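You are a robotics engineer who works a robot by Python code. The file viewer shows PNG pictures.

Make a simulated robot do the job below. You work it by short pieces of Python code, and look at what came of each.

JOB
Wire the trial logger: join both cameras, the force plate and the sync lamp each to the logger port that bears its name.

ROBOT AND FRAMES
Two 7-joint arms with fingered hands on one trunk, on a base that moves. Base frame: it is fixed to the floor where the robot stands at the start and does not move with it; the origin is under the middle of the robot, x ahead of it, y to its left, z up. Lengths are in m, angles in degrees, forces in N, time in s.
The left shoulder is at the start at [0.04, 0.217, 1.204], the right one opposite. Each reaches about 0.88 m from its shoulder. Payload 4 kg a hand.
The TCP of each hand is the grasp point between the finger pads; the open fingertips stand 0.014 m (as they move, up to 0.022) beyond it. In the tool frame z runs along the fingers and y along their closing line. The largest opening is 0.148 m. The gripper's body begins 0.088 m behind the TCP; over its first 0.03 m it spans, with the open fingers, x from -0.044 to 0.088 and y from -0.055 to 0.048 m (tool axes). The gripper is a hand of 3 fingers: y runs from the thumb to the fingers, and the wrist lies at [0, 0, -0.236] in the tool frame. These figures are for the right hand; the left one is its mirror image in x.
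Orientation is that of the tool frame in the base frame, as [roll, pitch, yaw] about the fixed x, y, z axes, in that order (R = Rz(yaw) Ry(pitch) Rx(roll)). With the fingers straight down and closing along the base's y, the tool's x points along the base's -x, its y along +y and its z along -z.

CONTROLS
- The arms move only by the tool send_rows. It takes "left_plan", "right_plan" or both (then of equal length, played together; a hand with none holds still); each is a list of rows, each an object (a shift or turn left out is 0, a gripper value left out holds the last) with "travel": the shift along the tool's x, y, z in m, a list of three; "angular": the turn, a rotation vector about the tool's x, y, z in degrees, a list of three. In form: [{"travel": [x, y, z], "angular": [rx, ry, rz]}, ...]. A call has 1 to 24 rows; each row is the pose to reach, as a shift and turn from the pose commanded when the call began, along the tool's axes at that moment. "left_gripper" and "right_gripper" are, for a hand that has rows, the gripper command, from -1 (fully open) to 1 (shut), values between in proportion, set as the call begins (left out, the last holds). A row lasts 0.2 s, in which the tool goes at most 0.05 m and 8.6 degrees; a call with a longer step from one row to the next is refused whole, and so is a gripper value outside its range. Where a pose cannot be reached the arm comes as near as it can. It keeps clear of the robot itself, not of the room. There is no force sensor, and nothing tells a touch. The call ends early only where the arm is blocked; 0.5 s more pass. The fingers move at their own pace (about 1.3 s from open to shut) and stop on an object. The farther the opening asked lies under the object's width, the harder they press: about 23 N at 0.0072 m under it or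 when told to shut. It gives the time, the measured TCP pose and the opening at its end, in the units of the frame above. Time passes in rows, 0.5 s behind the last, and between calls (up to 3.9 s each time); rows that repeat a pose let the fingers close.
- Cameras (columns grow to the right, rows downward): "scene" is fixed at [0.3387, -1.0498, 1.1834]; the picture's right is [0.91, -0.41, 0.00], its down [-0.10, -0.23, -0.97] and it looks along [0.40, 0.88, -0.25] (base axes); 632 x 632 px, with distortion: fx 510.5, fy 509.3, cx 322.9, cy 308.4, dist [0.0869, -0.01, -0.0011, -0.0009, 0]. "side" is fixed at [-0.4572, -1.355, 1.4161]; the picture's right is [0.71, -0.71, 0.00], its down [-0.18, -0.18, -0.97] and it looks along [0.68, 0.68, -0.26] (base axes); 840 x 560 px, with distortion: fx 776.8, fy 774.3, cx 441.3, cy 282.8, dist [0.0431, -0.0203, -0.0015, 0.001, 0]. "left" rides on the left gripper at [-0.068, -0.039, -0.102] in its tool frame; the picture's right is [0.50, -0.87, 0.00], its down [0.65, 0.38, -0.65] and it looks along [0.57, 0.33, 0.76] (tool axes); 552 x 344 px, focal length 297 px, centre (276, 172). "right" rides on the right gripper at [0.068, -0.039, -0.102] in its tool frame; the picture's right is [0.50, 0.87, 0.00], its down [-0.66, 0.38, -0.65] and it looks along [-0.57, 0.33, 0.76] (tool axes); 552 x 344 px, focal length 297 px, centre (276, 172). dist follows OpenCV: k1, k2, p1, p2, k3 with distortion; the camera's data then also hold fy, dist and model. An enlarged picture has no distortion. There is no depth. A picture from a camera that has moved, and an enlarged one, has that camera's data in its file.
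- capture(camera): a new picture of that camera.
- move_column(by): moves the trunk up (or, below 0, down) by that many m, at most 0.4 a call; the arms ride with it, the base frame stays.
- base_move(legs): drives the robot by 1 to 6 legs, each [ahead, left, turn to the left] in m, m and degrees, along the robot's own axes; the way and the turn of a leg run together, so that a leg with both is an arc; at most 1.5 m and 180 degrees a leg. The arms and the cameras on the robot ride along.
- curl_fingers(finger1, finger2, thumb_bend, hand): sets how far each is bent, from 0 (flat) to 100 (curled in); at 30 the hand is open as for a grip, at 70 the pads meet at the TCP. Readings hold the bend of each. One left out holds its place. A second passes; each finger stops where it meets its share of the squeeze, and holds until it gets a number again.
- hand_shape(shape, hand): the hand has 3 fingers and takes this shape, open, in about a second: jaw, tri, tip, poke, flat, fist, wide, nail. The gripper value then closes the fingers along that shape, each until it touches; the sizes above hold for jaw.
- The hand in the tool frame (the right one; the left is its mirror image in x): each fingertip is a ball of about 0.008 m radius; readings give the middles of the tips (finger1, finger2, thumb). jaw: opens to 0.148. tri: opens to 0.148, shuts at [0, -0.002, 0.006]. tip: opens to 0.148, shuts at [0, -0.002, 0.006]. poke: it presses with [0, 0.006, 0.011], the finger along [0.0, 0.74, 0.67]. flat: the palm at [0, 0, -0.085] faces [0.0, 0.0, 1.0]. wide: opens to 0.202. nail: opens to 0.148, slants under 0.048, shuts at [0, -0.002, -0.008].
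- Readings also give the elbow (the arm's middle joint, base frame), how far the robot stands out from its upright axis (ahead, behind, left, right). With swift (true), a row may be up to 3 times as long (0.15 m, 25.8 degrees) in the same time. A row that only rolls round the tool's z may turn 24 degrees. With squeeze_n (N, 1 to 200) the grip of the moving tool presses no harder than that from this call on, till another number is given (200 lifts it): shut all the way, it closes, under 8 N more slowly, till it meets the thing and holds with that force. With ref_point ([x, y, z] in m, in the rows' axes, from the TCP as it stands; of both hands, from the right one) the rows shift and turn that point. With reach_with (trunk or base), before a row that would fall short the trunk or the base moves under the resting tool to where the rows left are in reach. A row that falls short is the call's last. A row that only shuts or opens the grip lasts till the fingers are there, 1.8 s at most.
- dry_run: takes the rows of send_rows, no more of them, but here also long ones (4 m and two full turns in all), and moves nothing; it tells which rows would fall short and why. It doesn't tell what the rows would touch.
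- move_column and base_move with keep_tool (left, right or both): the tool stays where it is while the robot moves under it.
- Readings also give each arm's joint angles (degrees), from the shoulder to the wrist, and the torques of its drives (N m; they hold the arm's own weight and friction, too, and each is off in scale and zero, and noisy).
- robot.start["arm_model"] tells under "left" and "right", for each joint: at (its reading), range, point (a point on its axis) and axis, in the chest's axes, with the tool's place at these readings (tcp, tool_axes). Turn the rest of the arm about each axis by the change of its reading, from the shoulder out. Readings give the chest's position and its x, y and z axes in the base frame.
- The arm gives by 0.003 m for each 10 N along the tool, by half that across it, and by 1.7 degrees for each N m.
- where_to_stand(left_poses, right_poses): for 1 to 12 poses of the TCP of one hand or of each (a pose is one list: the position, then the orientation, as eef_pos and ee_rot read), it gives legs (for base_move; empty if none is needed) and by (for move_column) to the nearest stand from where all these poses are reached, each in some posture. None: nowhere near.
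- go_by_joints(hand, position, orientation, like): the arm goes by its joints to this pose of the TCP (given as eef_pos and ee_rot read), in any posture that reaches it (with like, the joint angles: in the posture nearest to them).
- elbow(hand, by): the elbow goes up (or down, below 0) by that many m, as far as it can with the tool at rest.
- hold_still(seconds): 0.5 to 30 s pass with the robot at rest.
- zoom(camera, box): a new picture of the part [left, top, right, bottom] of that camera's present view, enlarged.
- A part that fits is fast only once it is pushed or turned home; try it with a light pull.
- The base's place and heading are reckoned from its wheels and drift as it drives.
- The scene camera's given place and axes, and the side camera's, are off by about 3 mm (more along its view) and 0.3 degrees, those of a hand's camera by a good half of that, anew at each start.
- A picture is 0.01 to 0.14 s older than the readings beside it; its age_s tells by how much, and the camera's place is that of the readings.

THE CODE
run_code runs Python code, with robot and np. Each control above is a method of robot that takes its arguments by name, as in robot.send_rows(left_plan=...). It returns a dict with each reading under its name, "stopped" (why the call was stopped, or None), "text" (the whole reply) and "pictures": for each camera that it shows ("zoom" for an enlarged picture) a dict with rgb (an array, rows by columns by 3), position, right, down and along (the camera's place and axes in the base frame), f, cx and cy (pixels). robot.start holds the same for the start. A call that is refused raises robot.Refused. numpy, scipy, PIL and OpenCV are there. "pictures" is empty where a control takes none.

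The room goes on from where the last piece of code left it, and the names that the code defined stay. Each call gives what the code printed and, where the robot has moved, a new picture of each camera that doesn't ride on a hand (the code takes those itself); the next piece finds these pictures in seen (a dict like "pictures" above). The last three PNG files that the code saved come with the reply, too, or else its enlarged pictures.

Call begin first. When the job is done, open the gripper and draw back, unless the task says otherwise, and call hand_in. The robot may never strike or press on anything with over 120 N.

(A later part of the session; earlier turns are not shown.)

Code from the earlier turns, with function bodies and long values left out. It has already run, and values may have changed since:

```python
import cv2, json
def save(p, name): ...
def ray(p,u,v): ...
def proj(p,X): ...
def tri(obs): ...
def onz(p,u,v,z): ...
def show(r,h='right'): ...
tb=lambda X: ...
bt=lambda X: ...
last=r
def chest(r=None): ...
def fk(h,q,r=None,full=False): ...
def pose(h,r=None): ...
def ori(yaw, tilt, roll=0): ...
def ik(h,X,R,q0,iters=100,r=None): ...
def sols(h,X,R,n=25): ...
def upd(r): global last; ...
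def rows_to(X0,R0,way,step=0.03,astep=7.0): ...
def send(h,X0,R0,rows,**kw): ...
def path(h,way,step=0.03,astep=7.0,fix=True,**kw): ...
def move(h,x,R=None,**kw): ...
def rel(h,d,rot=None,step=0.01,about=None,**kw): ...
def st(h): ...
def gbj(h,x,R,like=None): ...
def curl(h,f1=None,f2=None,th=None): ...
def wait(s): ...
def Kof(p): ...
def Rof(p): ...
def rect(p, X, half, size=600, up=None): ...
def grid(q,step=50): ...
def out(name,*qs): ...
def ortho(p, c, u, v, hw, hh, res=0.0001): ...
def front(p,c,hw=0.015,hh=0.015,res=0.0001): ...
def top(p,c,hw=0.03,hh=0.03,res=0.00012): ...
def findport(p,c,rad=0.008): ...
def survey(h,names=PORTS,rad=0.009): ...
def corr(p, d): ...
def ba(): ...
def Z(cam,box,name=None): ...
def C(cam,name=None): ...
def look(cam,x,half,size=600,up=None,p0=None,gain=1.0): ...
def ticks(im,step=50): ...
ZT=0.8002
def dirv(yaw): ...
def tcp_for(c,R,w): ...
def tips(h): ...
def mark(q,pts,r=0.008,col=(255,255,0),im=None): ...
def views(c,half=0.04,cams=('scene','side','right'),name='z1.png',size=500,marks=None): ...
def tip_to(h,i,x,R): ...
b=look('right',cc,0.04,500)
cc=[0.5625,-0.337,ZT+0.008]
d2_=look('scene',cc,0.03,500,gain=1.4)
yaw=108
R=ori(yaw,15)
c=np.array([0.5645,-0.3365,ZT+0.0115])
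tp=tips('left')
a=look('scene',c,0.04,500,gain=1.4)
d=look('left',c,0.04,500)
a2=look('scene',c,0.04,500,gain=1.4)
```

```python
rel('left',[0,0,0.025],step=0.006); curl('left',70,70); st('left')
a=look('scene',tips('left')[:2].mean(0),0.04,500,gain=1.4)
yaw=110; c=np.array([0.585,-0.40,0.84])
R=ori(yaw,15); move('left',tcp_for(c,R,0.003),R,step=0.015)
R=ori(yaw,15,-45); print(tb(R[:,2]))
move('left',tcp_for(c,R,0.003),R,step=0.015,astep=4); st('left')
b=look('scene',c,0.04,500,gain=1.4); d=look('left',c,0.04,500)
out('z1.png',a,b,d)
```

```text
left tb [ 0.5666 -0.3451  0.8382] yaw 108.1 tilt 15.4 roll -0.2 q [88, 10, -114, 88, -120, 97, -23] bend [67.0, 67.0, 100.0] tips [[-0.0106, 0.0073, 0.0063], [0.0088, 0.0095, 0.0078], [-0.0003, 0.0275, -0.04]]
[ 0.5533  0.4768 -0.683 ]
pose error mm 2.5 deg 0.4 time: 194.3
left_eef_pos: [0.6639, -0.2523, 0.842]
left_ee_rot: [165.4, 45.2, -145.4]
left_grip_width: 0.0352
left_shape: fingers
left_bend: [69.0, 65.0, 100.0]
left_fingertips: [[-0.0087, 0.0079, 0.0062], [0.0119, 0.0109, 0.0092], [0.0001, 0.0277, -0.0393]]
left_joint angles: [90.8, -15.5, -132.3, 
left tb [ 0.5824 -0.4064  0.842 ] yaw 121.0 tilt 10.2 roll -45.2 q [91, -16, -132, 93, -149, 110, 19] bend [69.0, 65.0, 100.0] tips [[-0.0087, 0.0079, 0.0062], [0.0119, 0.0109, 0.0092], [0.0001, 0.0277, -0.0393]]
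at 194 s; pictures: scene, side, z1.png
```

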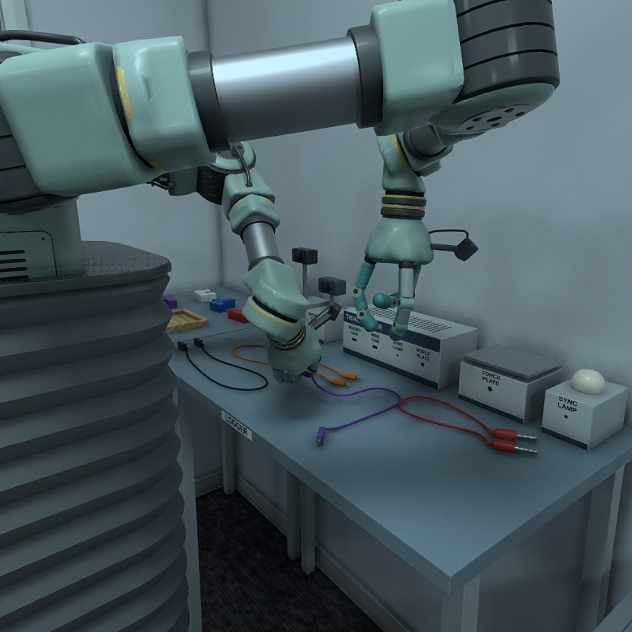

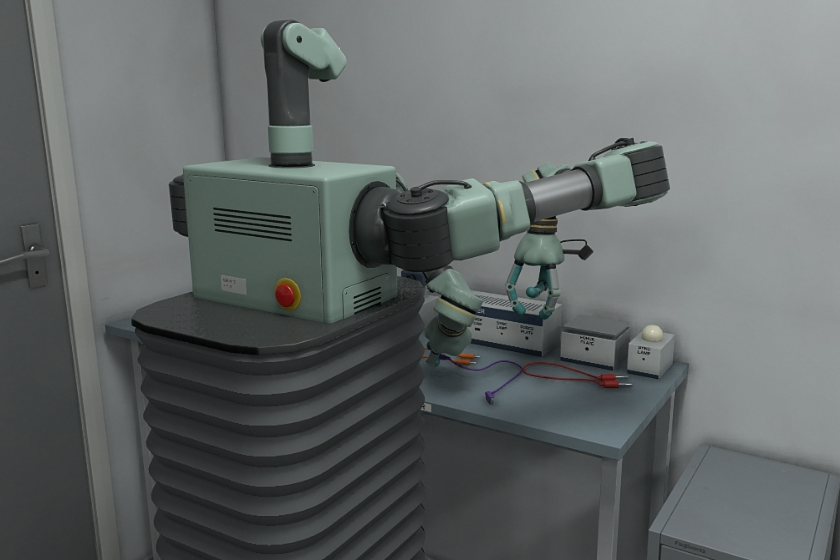

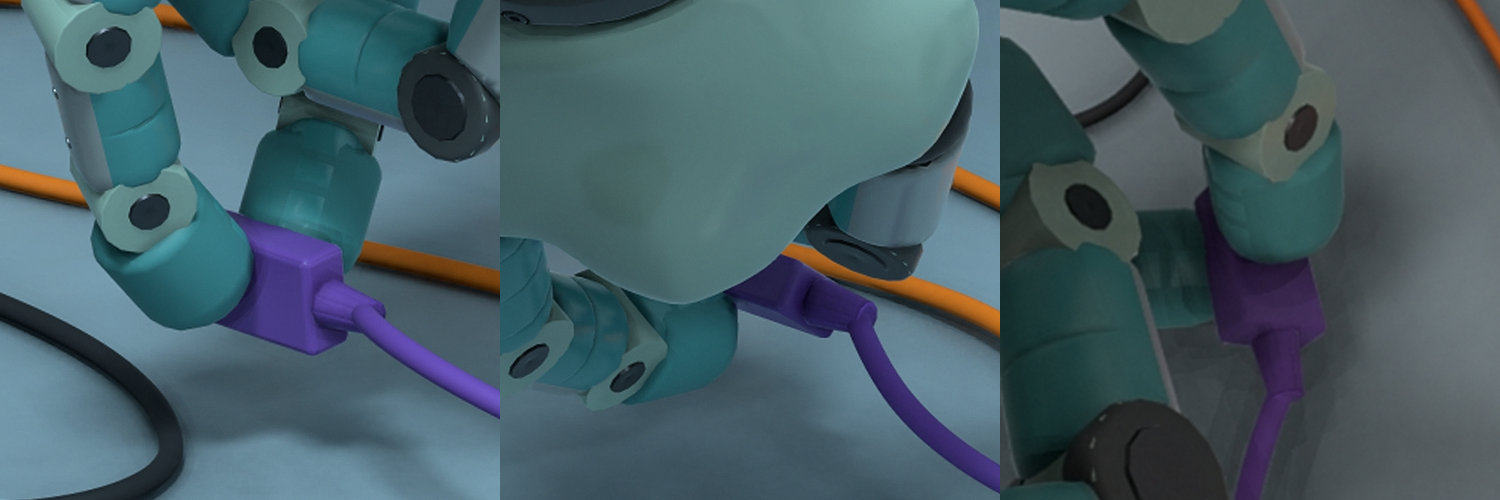

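```python
yaw=100; R=ori(yaw,15,-50); c=np.array([0.605,-0.345,0.84])
move('left',tcp_for(c,R,0.008),R,step=0.015,astep=4); tp=tips('left'); print(tp)
dz=ZT+0.014-tp[1][2]
rel('left',[0,0,dz],step=0.005); print(tips('left'))
c=tips('left')[:2].mean(0)
a=look('left',c,0.04,500)
curl('left',f1=56); wait(0.5)
b=look('left',c,0.04,500)
s=dirv(yaw-90)
rel('left',-0.022*s+[0,0,0.003],step=0.004); rel('left',[0,0,0.04],step=0.01)
d=look('left',c,0.05,500)
out('z1.png',a,b,d); st('left')
```

```text
pose error mm 2.4 deg 0.6 time: 196.3
left_eef_pos: [0.6711, -0.1983, 0.8419]
left_ee_rot: [165.2, 50.2, -156.3]
left_grip_width: 0.035
left_shape: fingers
left_bend: [69.0, 65.0, 100.0]
left_fingertips: [[-0.0069, 0.0074, 0.0056], [0.0119, 0.0109, 0.0092], [0.0005, 0.029, -0.0387]]
left_joint angles: [93.2, -9.5, -139.8, 10
[[ 0.6082 -0.3462  0.8449]
 [ 0.5975 -0.3436  0.8288]
 [ 0.5653 -0.3437  0.8702]]
[[ 0.6094 -0.3476  0.8307]
 [ 0.5987 -0.345   0.8146]
 [ 0.5671 -0.3456  0.8562]]
left tb [ 0.5819 -0.3585  0.8699] yaw 111.2 tilt 9.4 roll -50.1 q [97, -11, -138, 112, -160, 111, 25] bend [56.0, 65.0, 100.0] tips [[-0.0295, 0.0165, 0.0054], [0.0126, 0.0089, 0.0092], [0.0, 0.0284, -0.0385]]
at 202 s; pictures: scene, side, z1.png
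```

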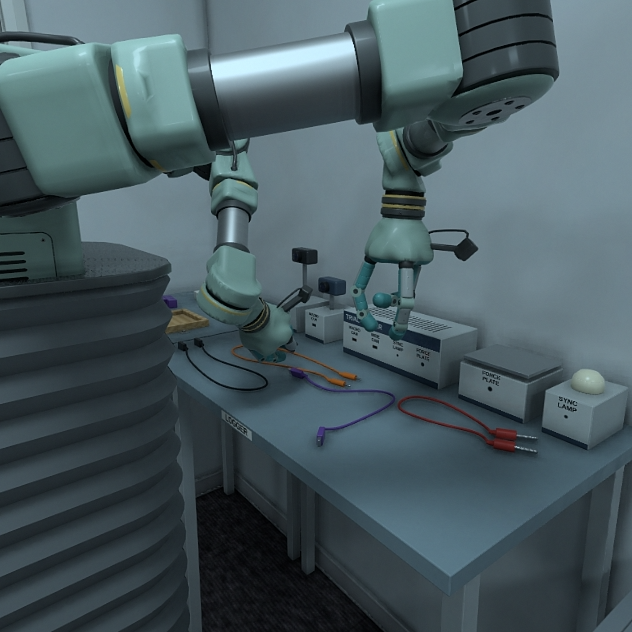

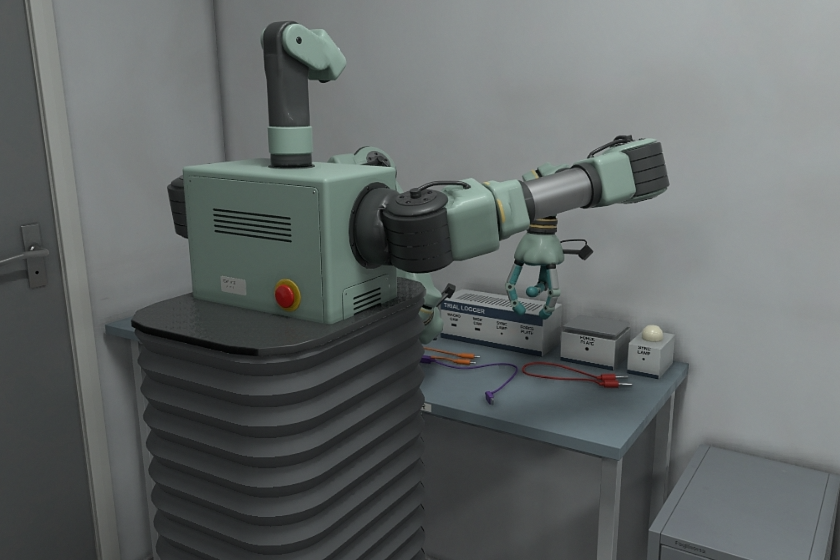

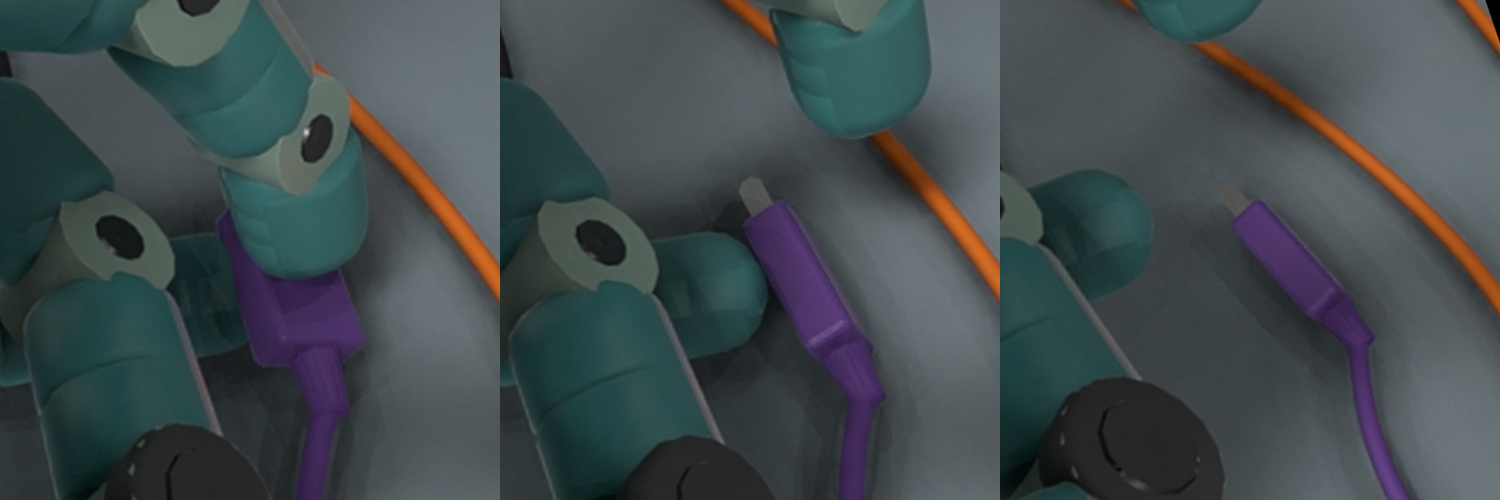

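```python
path('left',[([0.57,-0.30,0.93],ori(100,10,-15)),([0.58,-0.12,1.0],ori(120,0))]); 
curl('left',30,30); upd(robot.hand_shape(shape='jaw',hand='left'))
curl('right',61,61)
yaw=-75.2; R=ori(yaw,22); cb=np.array([0.6908,-0.4127,ZT+0.0055])
path('right',[([0.62,-0.55,0.97],ori(-120,10)),(tcp_for(cb+[0,0,0.08],R,0.008),R),(tcp_for(cb+[0,0,0.045],R,0.008),R)]); st('right'); st('left')
b=look('right',cb,0.04,500); d=look('scene',cb,0.05,500,gain=1.4)
out('z1.png',ticks(top(b['raw'],cb,0.04,0.04,0.000133333),75),ticks(top(d['raw'],cb,0.04,0.04,0.000133333),75))
```

```text
pose error mm 2.3 deg 0.2 time: 207.2
left_eef_pos: [0.5921, 0.0236, 0.9981]
left_ee_rot: [179.9, 0.1, -135.7]
left_grip_width: 0.0392
left_shape: fingers
left_bend: [56.0, 64.0, 100.0]
left_fingertips: [[-0.0295, 0.0165, 0.0054], [0.0126, 0.0089, 0.0092], [0.0, 0.0284, -0.0385]]
left_joint angles: [113.6, 50.1, -118.9, 105.
pose error mm 3.1 deg 0.5 time: 216.6
left_eef_pos: [0.5922, 0.0257, 0.999]
left_ee_rot: [180.0, 0.0, -135.7]
left_grip_width: 0.1477
left_shape: jaw
left_bend: [30.0, 30.0, 30.0]
left_fingertips: [[-0.0704, 0.041, 0.0061], [0.0699, 0.0416, 0.006], [0.0003, -0.0825, 0.0065]]
left_joint angles: [113.1, 50.0, -119.1, 105.8, -1
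right tb [ 0.6859 -0.4034  0.855 ] yaw -75.3 tilt 22.1 roll -0.4 q [86, -14, -121, 43, -116, 98, -76] bend [61.0, 61.0, 100.0] tips [[0.0214, 0.0121, 0.0058], [-0.0208, 0.0119, 0.0055], [-0.0003, 0.0283, -0.0391]]
left tb [ 0.5806 -0.1193  0.999 ] yaw 120.2 tilt 0.0 roll -0.0 q [113, 50, -119, 106, -106, 90, -36] bend [30.0, 30.0, 30.0] tips [[-0.0704, 0.041, 0.0061], [0.0699, 0.0416, 0.006], [0.0003, -0.0825, 0.0065]]
at 217 s; pictures: scene, side, z1.png
```

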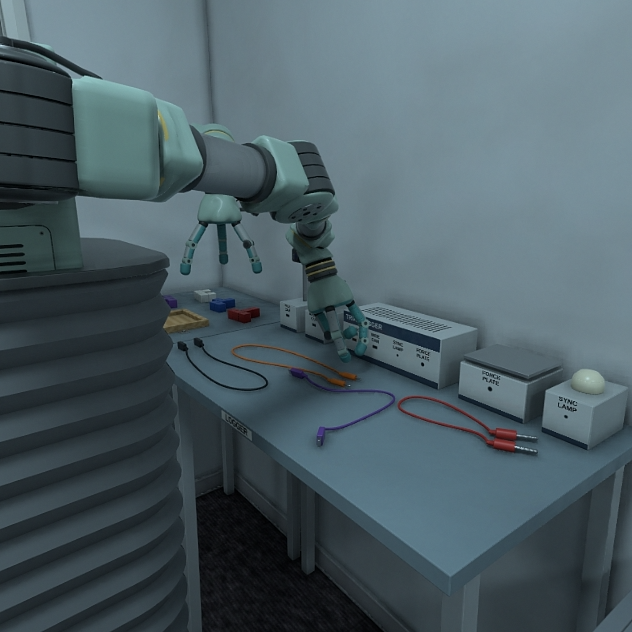

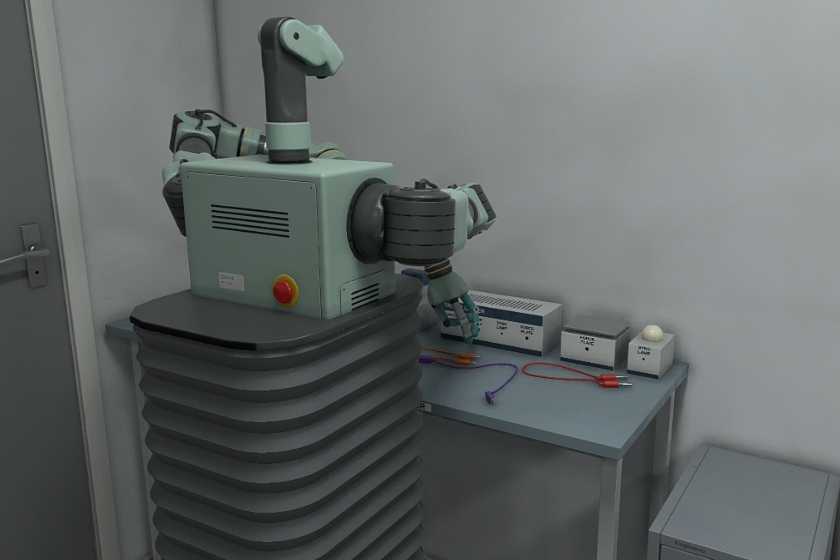

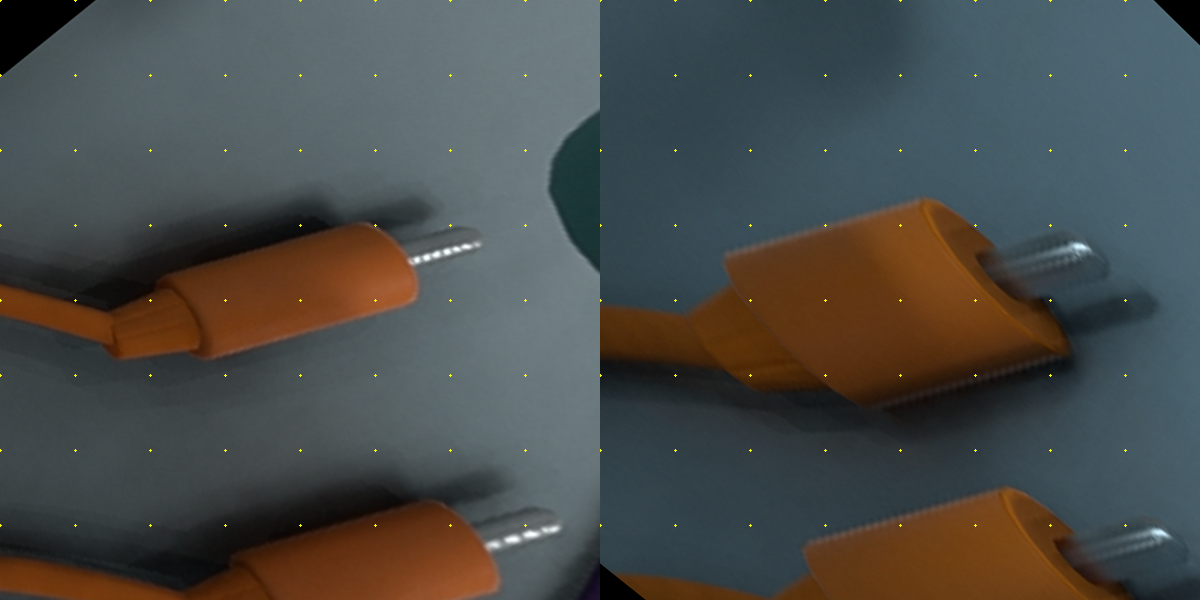

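```python
BOX={'logger':([0.7806,-0.557,0.8],[0.895,-0.283,0.902]),'macro':([0.7806,-0.222,0.8],[0.88,-0.139,0.872]),'macrocam':([0.795,-0.215,0.87],[0.86,-0.146,0.95]),
'wide':([0.7806,-0.113,0.8],[0.88,-0.030,0.872]),'widecam':([0.795,-0.106,0.87],[0.86,-0.037,1.0]),'force':([0.7806,-0.722,0.8],[0.89,-0.598,0.888]),'sync':([0.7806,-0.823,0.8],[0.88,-0.747,0.90]),
'wall':([0.91,-2,0],[1.2,2,2]),'table':([0.435,-0.84,0.76],[0.91,0.6,ZT])}
def spheres(h,x,R,bend=(66,66,100)):
    sx=1 if h=='right' else -1; S=[]
    for nm,d,b in zip(['f1','f2','th'],[np.array([0.866*sx,0.5,0]),np.array([-0.866*sx,0.5,0]),np.array([0,-1.,0])],bend):
        B=[30,56,66,100]
        tip=(np.interp(b,B,[0.082,0.034,0.015,-0.028]),np.interp(b,B,[0.006,0.006,0.006,-0.039]))
        dj=(np.interp(b,B,[0.076,0.044,0.029,-0.010]),np.interp(b,B,[-0.012,-0.010,-0.007,-0.028]))
        kn=(np.interp(b,B,[0.064,0.050,0.042,0.022]),np.interp(b,B,[-0.040,-0.037,-0.035,-0.036]))
        pts=[tip,dj,kn,(0.036,-0.085)]; rad=[0.009,0.0095,0.012,0.012]
        for i in range(3):
            for s in np.linspace(0,1,4)[:-1]:
                r_,z_=np.array(pts[i])*(1-s)+np.array(pts[i+1])*s
                S.append((nm+str(i),d*r_+[0,0,z_],rad[i]*(1-s)+rad[i+1]*s))
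        S.append(('palm',d*0.032+[0,0,-0.102],0.017))
    S+=[('cam',np.array([0.075*sx,-0.043,-0.111]),0.021),('camarm',np.array([0.05*sx,-0.029,-0.115]),0.012),('body',np.array([0,0,-0.12]),0.038),('wrist',np.array([0,0,-0.17]),0.035),('wrist2',np.array([0,0,-0.236]),0.06)]
    return [(nm,np.array(x)+tb(R@p),r) for nm,p,r in S]
def clear(h,x=None,R=None,bend=None,top_n=4):
    if x is None: X,R=pose(h); x=tb(X)
    res={}
    for nm,p,r in spheres(h,x,R,bend or last[h+'_bend']):
        for k,(lo,hi) in BOX.items():
            d=np.linalg.norm(np.maximum(0,np.maximum(np.array(lo)-p,p-np.array(hi))))-r
            res[(nm,k)]=min(res.get((nm,k),9),d)
    return [(k,round(v*1000,1)) for k,v in sorted(res.items(),key=lambda kv:kv[1])[:top_n]]
cb=np.array([0.6915,-0.4113,ZT+0.0095]); c=cb-0.002*dirv(yaw)
x=tcp_for(c,R,0.008); print(clear('right',x,R,top_n=8))
move('right',x,R,step=0.008); tp=tips('right'); print(tp)
a=look('scene',c,0.035,500,gain=1.4)
curl('right',70,70); wait(0.7); st('right'); print(tips('right'))
views(c,0.035,('scene','side','right'),'z2.png'); out('z1.png',mark(a,tp))
```

```text
[(('f20', 'table'), np.float64(2.5)), (('f10', 'table'), np.float64(2.5)), (('f21', 'table'), np.float64(17.7)), (('f11', 'table'), np.float64(17.7)), (('cam', 'logger'), np.float64(19.1)), (('th2', 'table'), np.float64(25.6)), (('th1', 'table'), np.float64(28.0)), (('th0', 'table'), np.float64(38.5))]
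[[ 0.7129 -0.4085  0.8117]
 [ 0.672  -0.4191  0.8119]
 [ 0.6914 -0.4122  0.8594]]
right tb [ 0.69   -0.3994  0.8162] yaw -75.1 tilt 22.5 roll 0.0 q [80, -18, -123, 33, -117, 96, -79] bend [70.0, 65.0, 100.0] tips [[0.0077, 0.0057, 0.006], [-0.012, 0.0064, 0.01], [-0.0001, 0.0278, -0.04]]
[[ 0.6994 -0.4048  0.8128]
 [ 0.6809 -0.4119  0.8094]
 [ 0.6926 -0.4095  0.8638]]
at 221 s; pictures: scene, side, z2.png, z1.png
```

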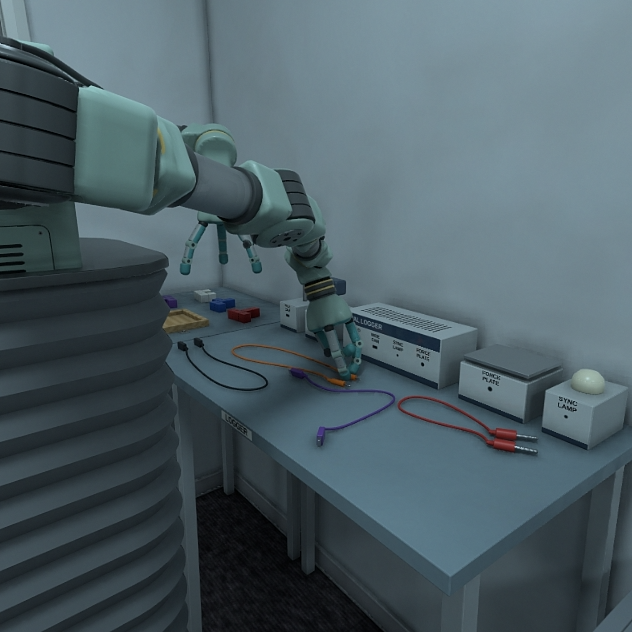

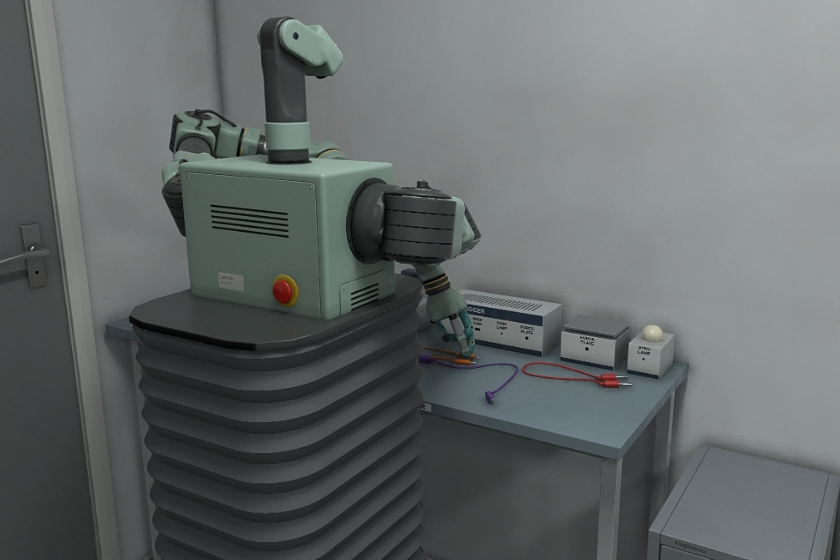

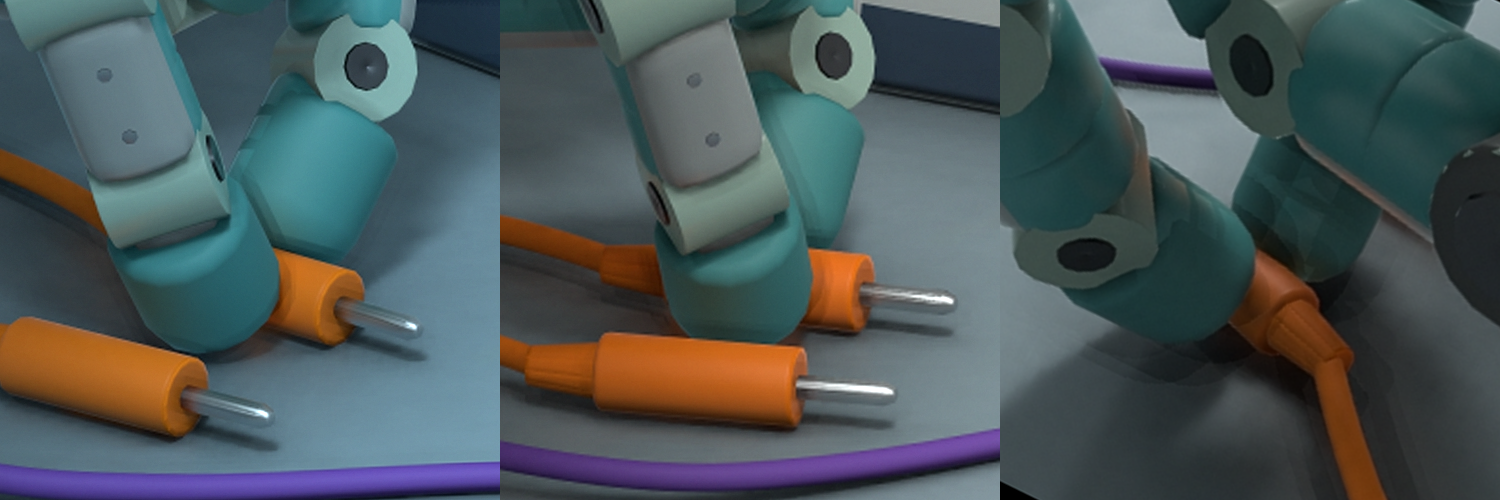

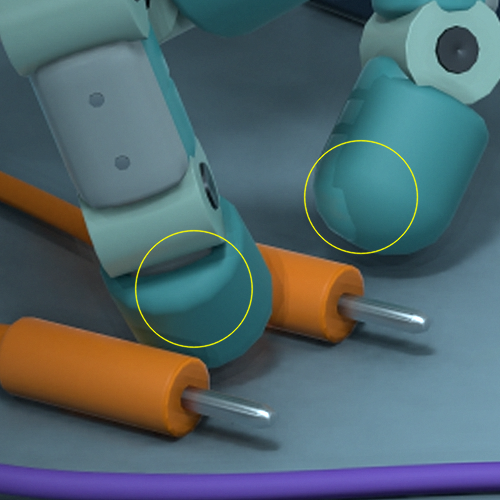

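```python
rel('right',[0,0,0.012],step=0.003); st('right'); print(tips('right'))
c=tips('right')[:2].mean(0)-[0,0,0.004]
views(c,0.035,('scene','side','right'),'z2.png');
```

```text
right tb [ 0.6887 -0.4005  0.8253] yaw -75.1 tilt 22.2 roll -0.1 q [82, -17, -122, 36, -117, 96, -78] bend [69.0, 70.0, 100.0] tips [[0.0078, 0.0046, 0.0064], [-0.0064, 0.0003, 0.0075], [0.0006, 0.0281, -0.0394]]
[[ 0.6979 -0.405   0.8211]
 [ 0.6833 -0.4052  0.8185]
 [ 0.6922 -0.4111  0.8724]]
at 223 s; pictures: scene, side, z2.png
```

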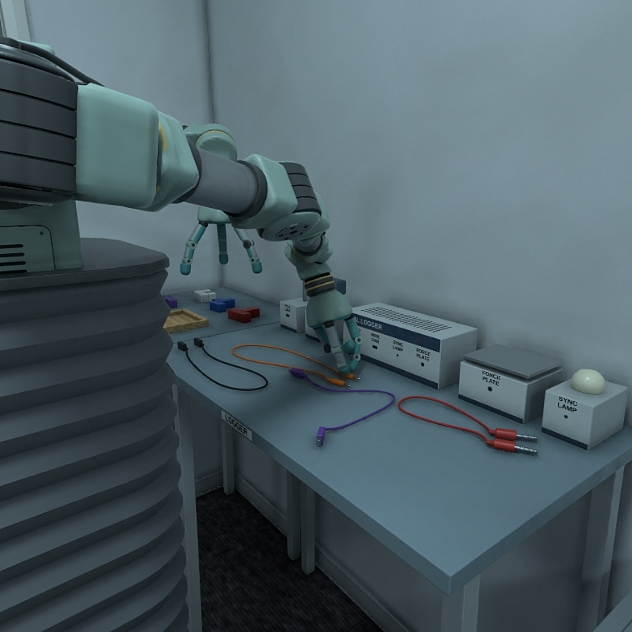

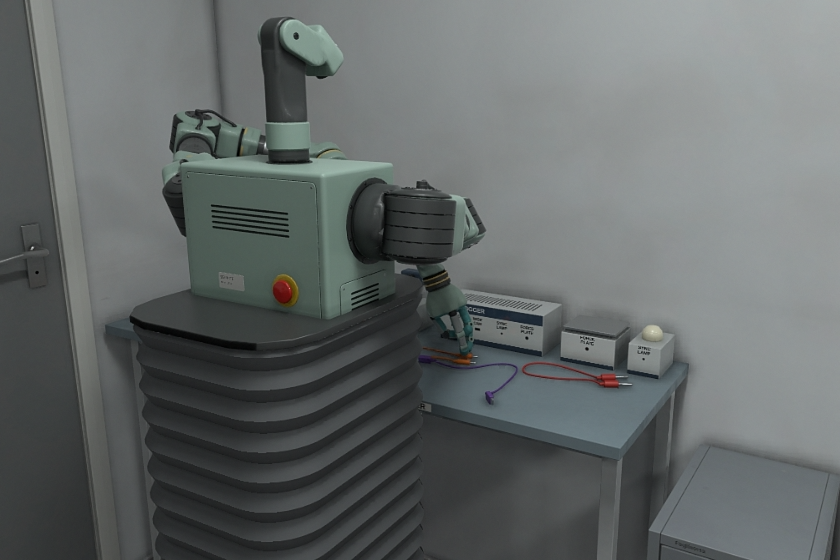

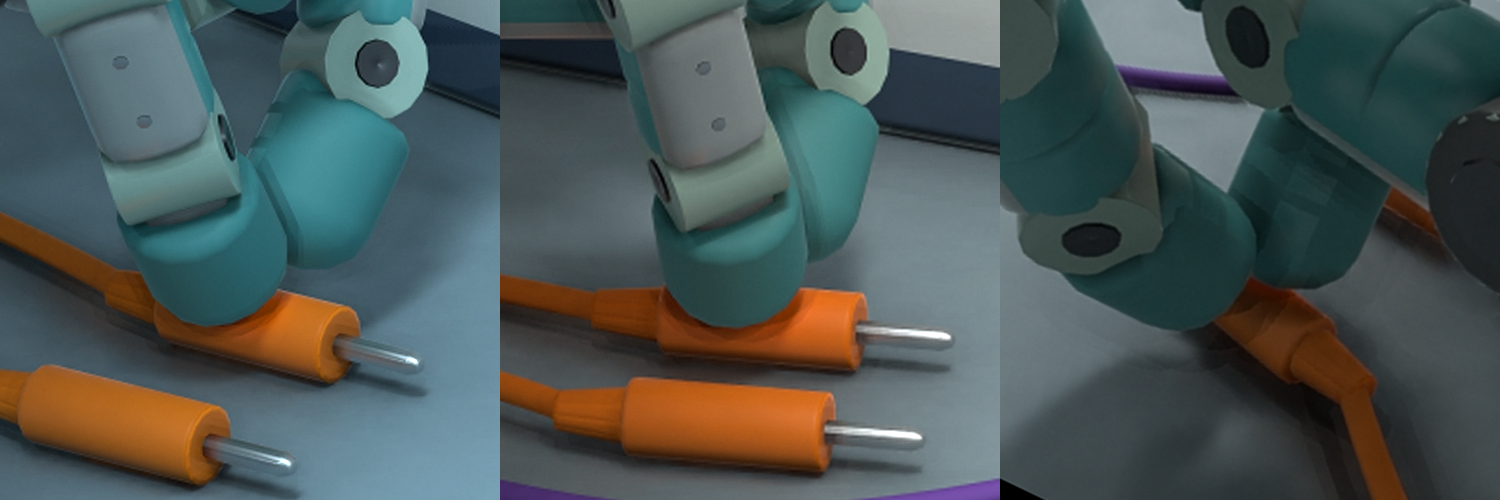

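```python
curl('right',61,61); wait(0.5)
cb=np.array([0.6905,-0.4108,ZT+0.0095]); c=cb-0.002*dirv(yaw); x=tcp_for(c,R,0.008)
move('right',x+[0,0,0.003],R,step=0.005)
ims=[]
for i in range(8):
    print(i,tb(pose('right')[0]),tips('right')[:2,2],last['right_fingertips'][:2],last['right_joint torques'][:4],last['chest position'][2])
    if i in (0,3,5,7): ims.append(look('scene',c,0.03,400,gain=1.4))
    if i<7: rel('right',[0,0,-0.001])
out('z1.png',*ims)
```

```text
0 [ 0.6884 -0.4001  0.8152] [0.8146 0.8128] [[0.0209, 0.0124, 0.0056], [-0.0211, 0.0122, 0.0075]] [19.69, -1.07, 2.67, -2.0] 1.2135
1 [ 0.6877 -0.4006  0.8146] [0.814  0.8122] [[0.0209, 0.0124, 0.0056], [-0.0211, 0.0122, 0.0075]] [19.98, -0.94, 2.21, -2.04] 1.2135
2 [ 0.6886 -0.4008  0.8138] [0.8132 0.8114] [[0.0209, 0.0124, 0.0056], [-0.0211, 0.0122, 0.0075]] [19.69, -1.09, 2.22, -2.11] 1.2135
3 [ 0.6885 -0.4007  0.8138] [0.8132 0.8114] [[0.0209, 0.0124, 0.0056], [-0.0211, 0.0122, 0.0075]] [20.11, -0.75, 2.21, -1.71] 1.2135
4 [ 0.688  -0.402   0.8118] [0.8113 0.8094] [[0.0216, 0.0117, 0.0052], [-0.0211, 0.0122, 0.0075]] [20.26, -1.03, 2.46, -1.67] 1.2135
5 [ 0.688  -0.4016  0.8117] [0.8104 0.8093] [[0.0211, 0.0123, 0.0063], [-0.0211, 0.0122, 0.0075]] [19.17, -0.85, 1.92, -1.65] 1.2136
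6 [ 0.6872 -0.4005  0.8101] [0.8105 0.8095] [[0.0208, 0.0116, 0.0042], [-0.0207, 0.0116, 0.0053]] [18.56, -0.45, 2.22, -1.2] 1.2136
7 [ 0.6874 -0.399   0.8133] [0.8111 0.8108] [[0.0231, 0.0129, 0.0075], [-0.0219, 0.0108, 0.0071]] [15.84, 0.19, 1.19, -1.48] 1.2142
at 232 s; pictures: scene, side, z1.png
```

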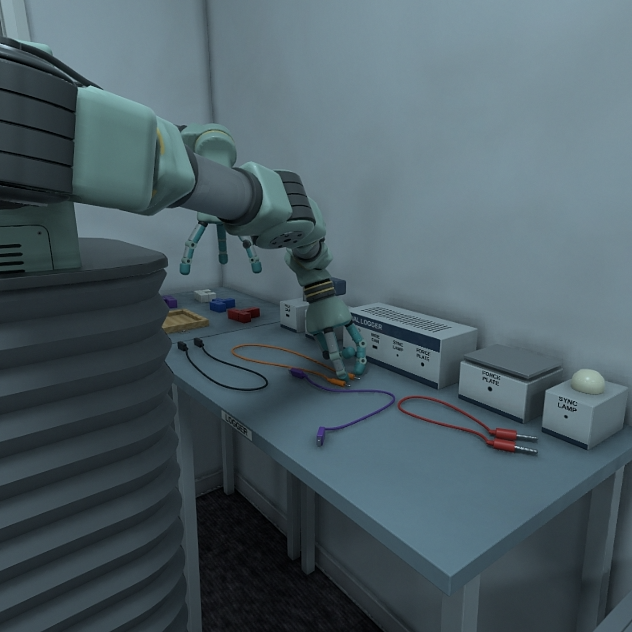

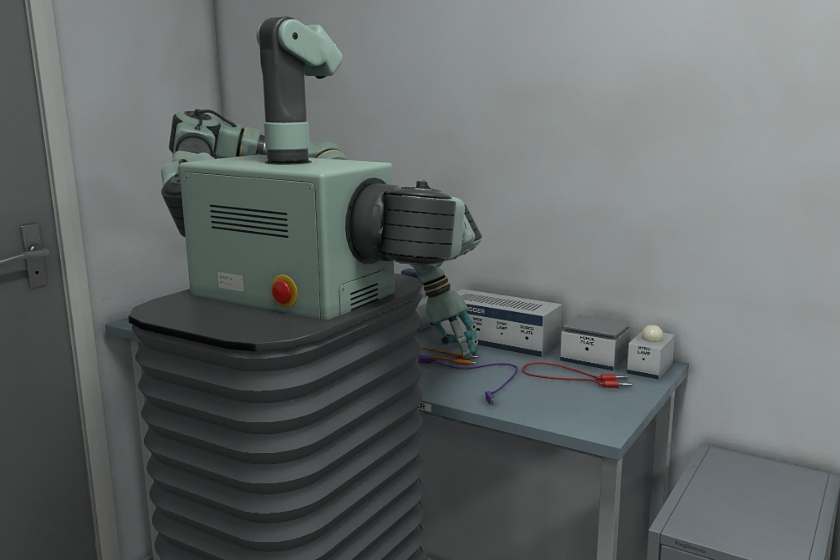

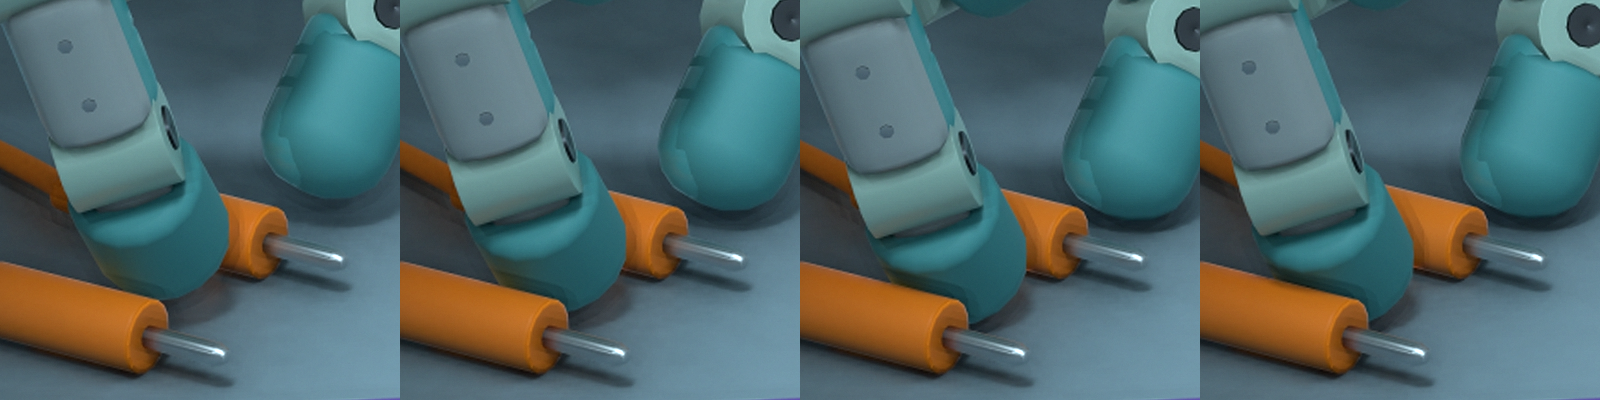

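```python
rel('right',[0,0,0.004],step=0.004)
curl('right',64.5,64.5); print(last['right_fingertips'][:2])
rel('right',[0,0,-0.0015]); print(tips('right')[:2],last['right_joint torques'][:4])
ims=[look('scene',c,0.025,400,gain=1.4)]
for b in [66,67,68]:
    curl('right',b,b); print(b,last['right_bend'],last['right_fingertips'][:2],tb(pose('right')[0]),last['right_joint torques'][:4]); ims.append(look('scene',c,0.025,400,gain=1.4))
out('z1.png',*ims)
rel('right',[0,0,0.01],step=0.003); st('right')
views(c+[0,0,0.008],0.03,('scene','side','right'),'z2.png');
```

```text
[[0.0175, 0.01, 0.0058], [-0.0166, 0.0096, 0.0065]]
[[ 0.7078 -0.4075  0.8112]
 [ 0.6748 -0.4162  0.8105]] [18.53, -0.84, 1.83, -1.58]
66 [65.0, 61.0, 100.0] [[0.0143, 0.0098, 0.006], [-0.0199, 0.0122, 0.0067]] [ 0.6889 -0.4012  0.8128] [17.54, -0.07, 2.51, -0.46]
67 [63.0, 68.0, 100.0] [[0.0141, 0.0152, 0.0095], [-0.0084, 0.0075, 0.0064]] [ 0.6885 -0.4005  0.8119] [17.82, -0.16, 1.73, -1.24]
68 [67.0, 66.0, 100.0] [[0.0112, 0.0057, 0.0059], [-0.0132, 0.0062, 0.0068]] [ 0.6876 -0.4009  0.8144] [16.96, -0.29, 2.19, -1.3]
right tb [ 0.6868 -0.4003  0.8214] yaw -75.1 tilt 21.9 roll -0.1 q [82, -16, -122, 37, -116, 95, -77] bend [68.0, 70.0, 100.0] tips [[0.0098, 0.0061, 0.0059], [-0.0082, 0.0026, 0.0063], [0.0006, 0.0279, -0.0385]]
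at 241 s; pictures: scene, side, z1.png, z2.png
```

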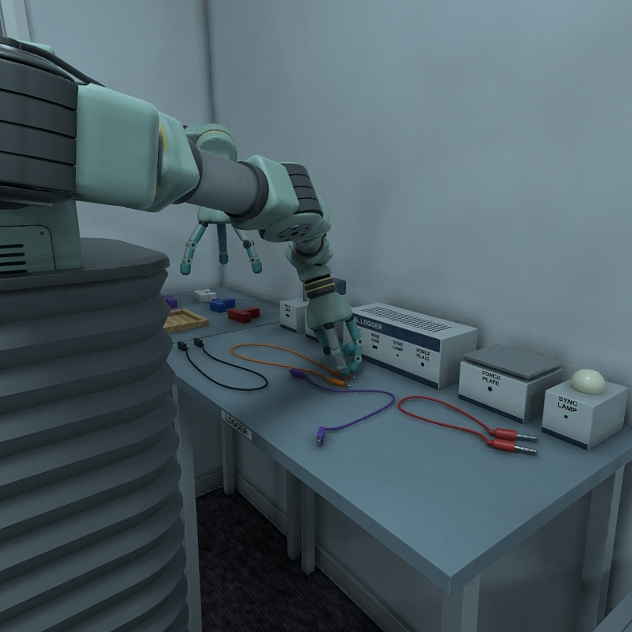

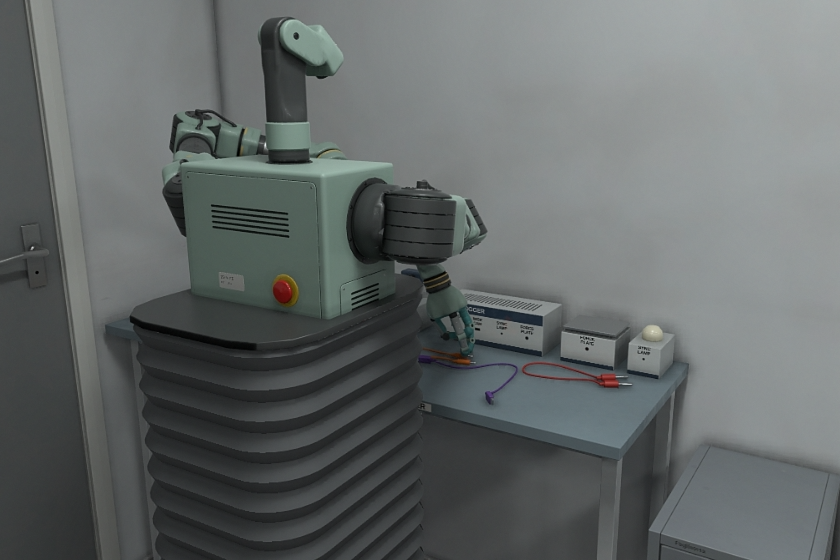

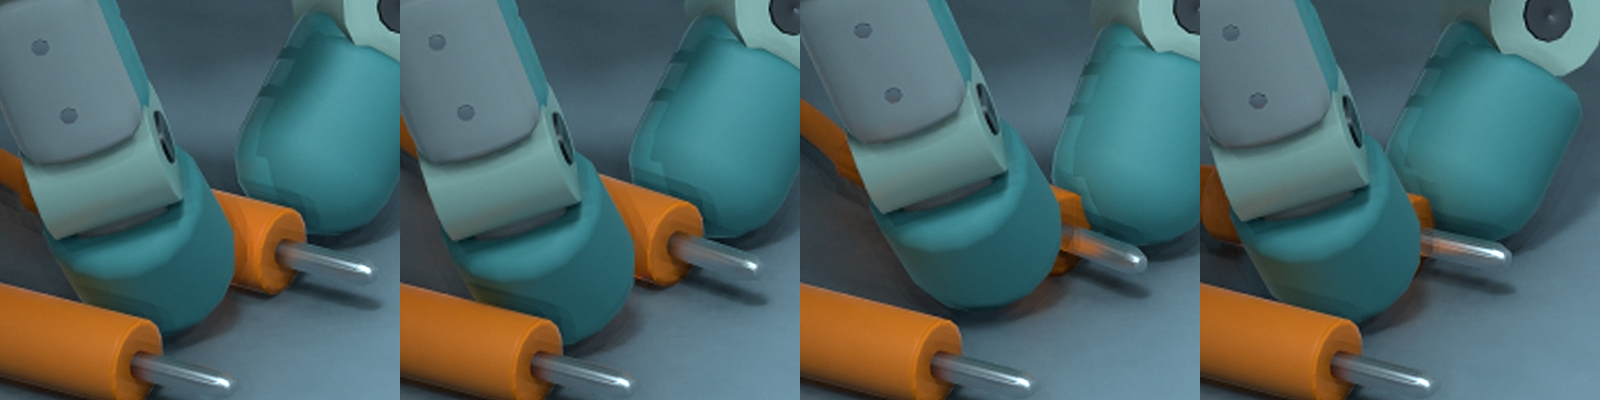

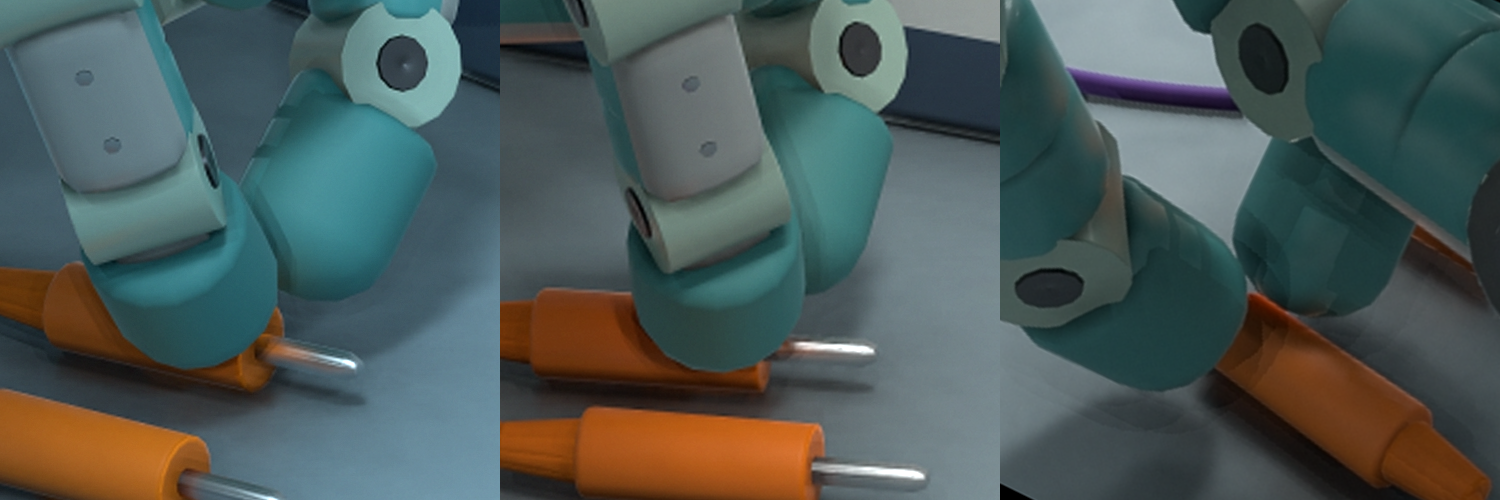

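```python
def cmask(im,col):
    im=im.astype(float); r_,g_,b_=im[...,0],im[...,1],im[...,2]
    if col=='orange': return (r_>1.35*g_)&(g_>1.25*b_)&(r_>35)
    if col=='red': return (r_>1.7*g_)&(r_>1.7*b_)&(r_>30)&(g_<1.3*b_+4)
    if col=='purple': return (b_>1.3*g_)&(r_>1.02*g_)&(b_>25)
    if col=='black':
        v=im.mean(2); return (v<0.5*np.percentile(v,70))&(g_<1.25*r_+5)&(v>1)
def findplug(p,c,col,yaw0,dmin=0.0095,hw=0.04,name=None):
    res=0.0001333; im=top(p,c,hw,hw,res); m=cmask(cv2.GaussianBlur(im,(0,0),1.2),col).astype(np.uint8)
    m=cv2.morphologyEx(m,cv2.MORPH_CLOSE,np.ones((7,7),np.uint8))
    k=int(dmin/res)|1; mo=cv2.morphologyEx(m,cv2.MORPH_OPEN,cv2.getStructuringElement(cv2.MORPH_ELLIPSE,(k,k)))
    n,lab,stt,cen=cv2.connectedComponentsWithStats(mo); W=im.shape[0]
    i=1+int(np.argmin([np.hypot(*(cen[j]-W/2)) for j in range(1,n)]))
    cnt=max(cv2.findContours((lab==i).astype(np.uint8),cv2.RETR_EXTERNAL,cv2.CHAIN_APPROX_NONE)[0],key=len)[:,0].astype(float)
    best=min(((np.ptp(cnt@np.array([np.cos(np.radians(y)),-np.sin(np.radians(y))])),y) for y in np.arange(yaw0-40,yaw0+40,0.25)))
    y=best[1]; a=np.array([-np.sin(np.radians(y)),-np.cos(np.radians(y))]); b=np.array([np.cos(np.radians(y)),-np.sin(np.radians(y))])
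    cb_=cen[i]+b*((cnt@b).max()+(cnt@b).min())/2-b*(cen[i]@b)
    x=np.array(c)+np.array([-(cb_[1]+.5-W/2)*res,-(cb_[0]+.5-W/2)*res,0])
    vis=im.copy(); cv2.drawContours(vis,[cnt.astype(np.int32)],-1,(0,255,0),1); cv2.line(vis,tuple((cb_-a*105).astype(int).tolist()),tuple((cb_+a*105).astype(int).tolist()),(255,255,0),1); cv2.circle(vis,tuple(cb_.astype(int).tolist()),3,(255,255,0),-1)
    print('plug',x,'yaw',y,'width',round(best[0]*res*1000,1),'len',round(np.ptp(cnt@a)*res*1000,1))
    return x,y,vis
curl('right',61,61)
rel('right',[0,0.012,0.035],step=0.01)
cc=np.array([0.688,-0.399,ZT+0.0055])
b=look('right',cc,0.04,500); d=look('scene',cc,0.05,500,gain=1.4)
x1,y1,v1=findplug(b['raw'],cc,'orange',-75); x2,y2,v2=findplug(d['raw'],cc,'orange',-75,dmin=0.015)
out('z1.png',v1,v2)
```

```text
plug [ 0.6872 -0.3956  0.8057] yaw -72.25 width 12.7 len 36.5
plug [ 0.6846 -0.3936  0.8057] yaw -71.75 width 24.8 len 40.2
at 243 s; pictures: scene, side, z1.png
```

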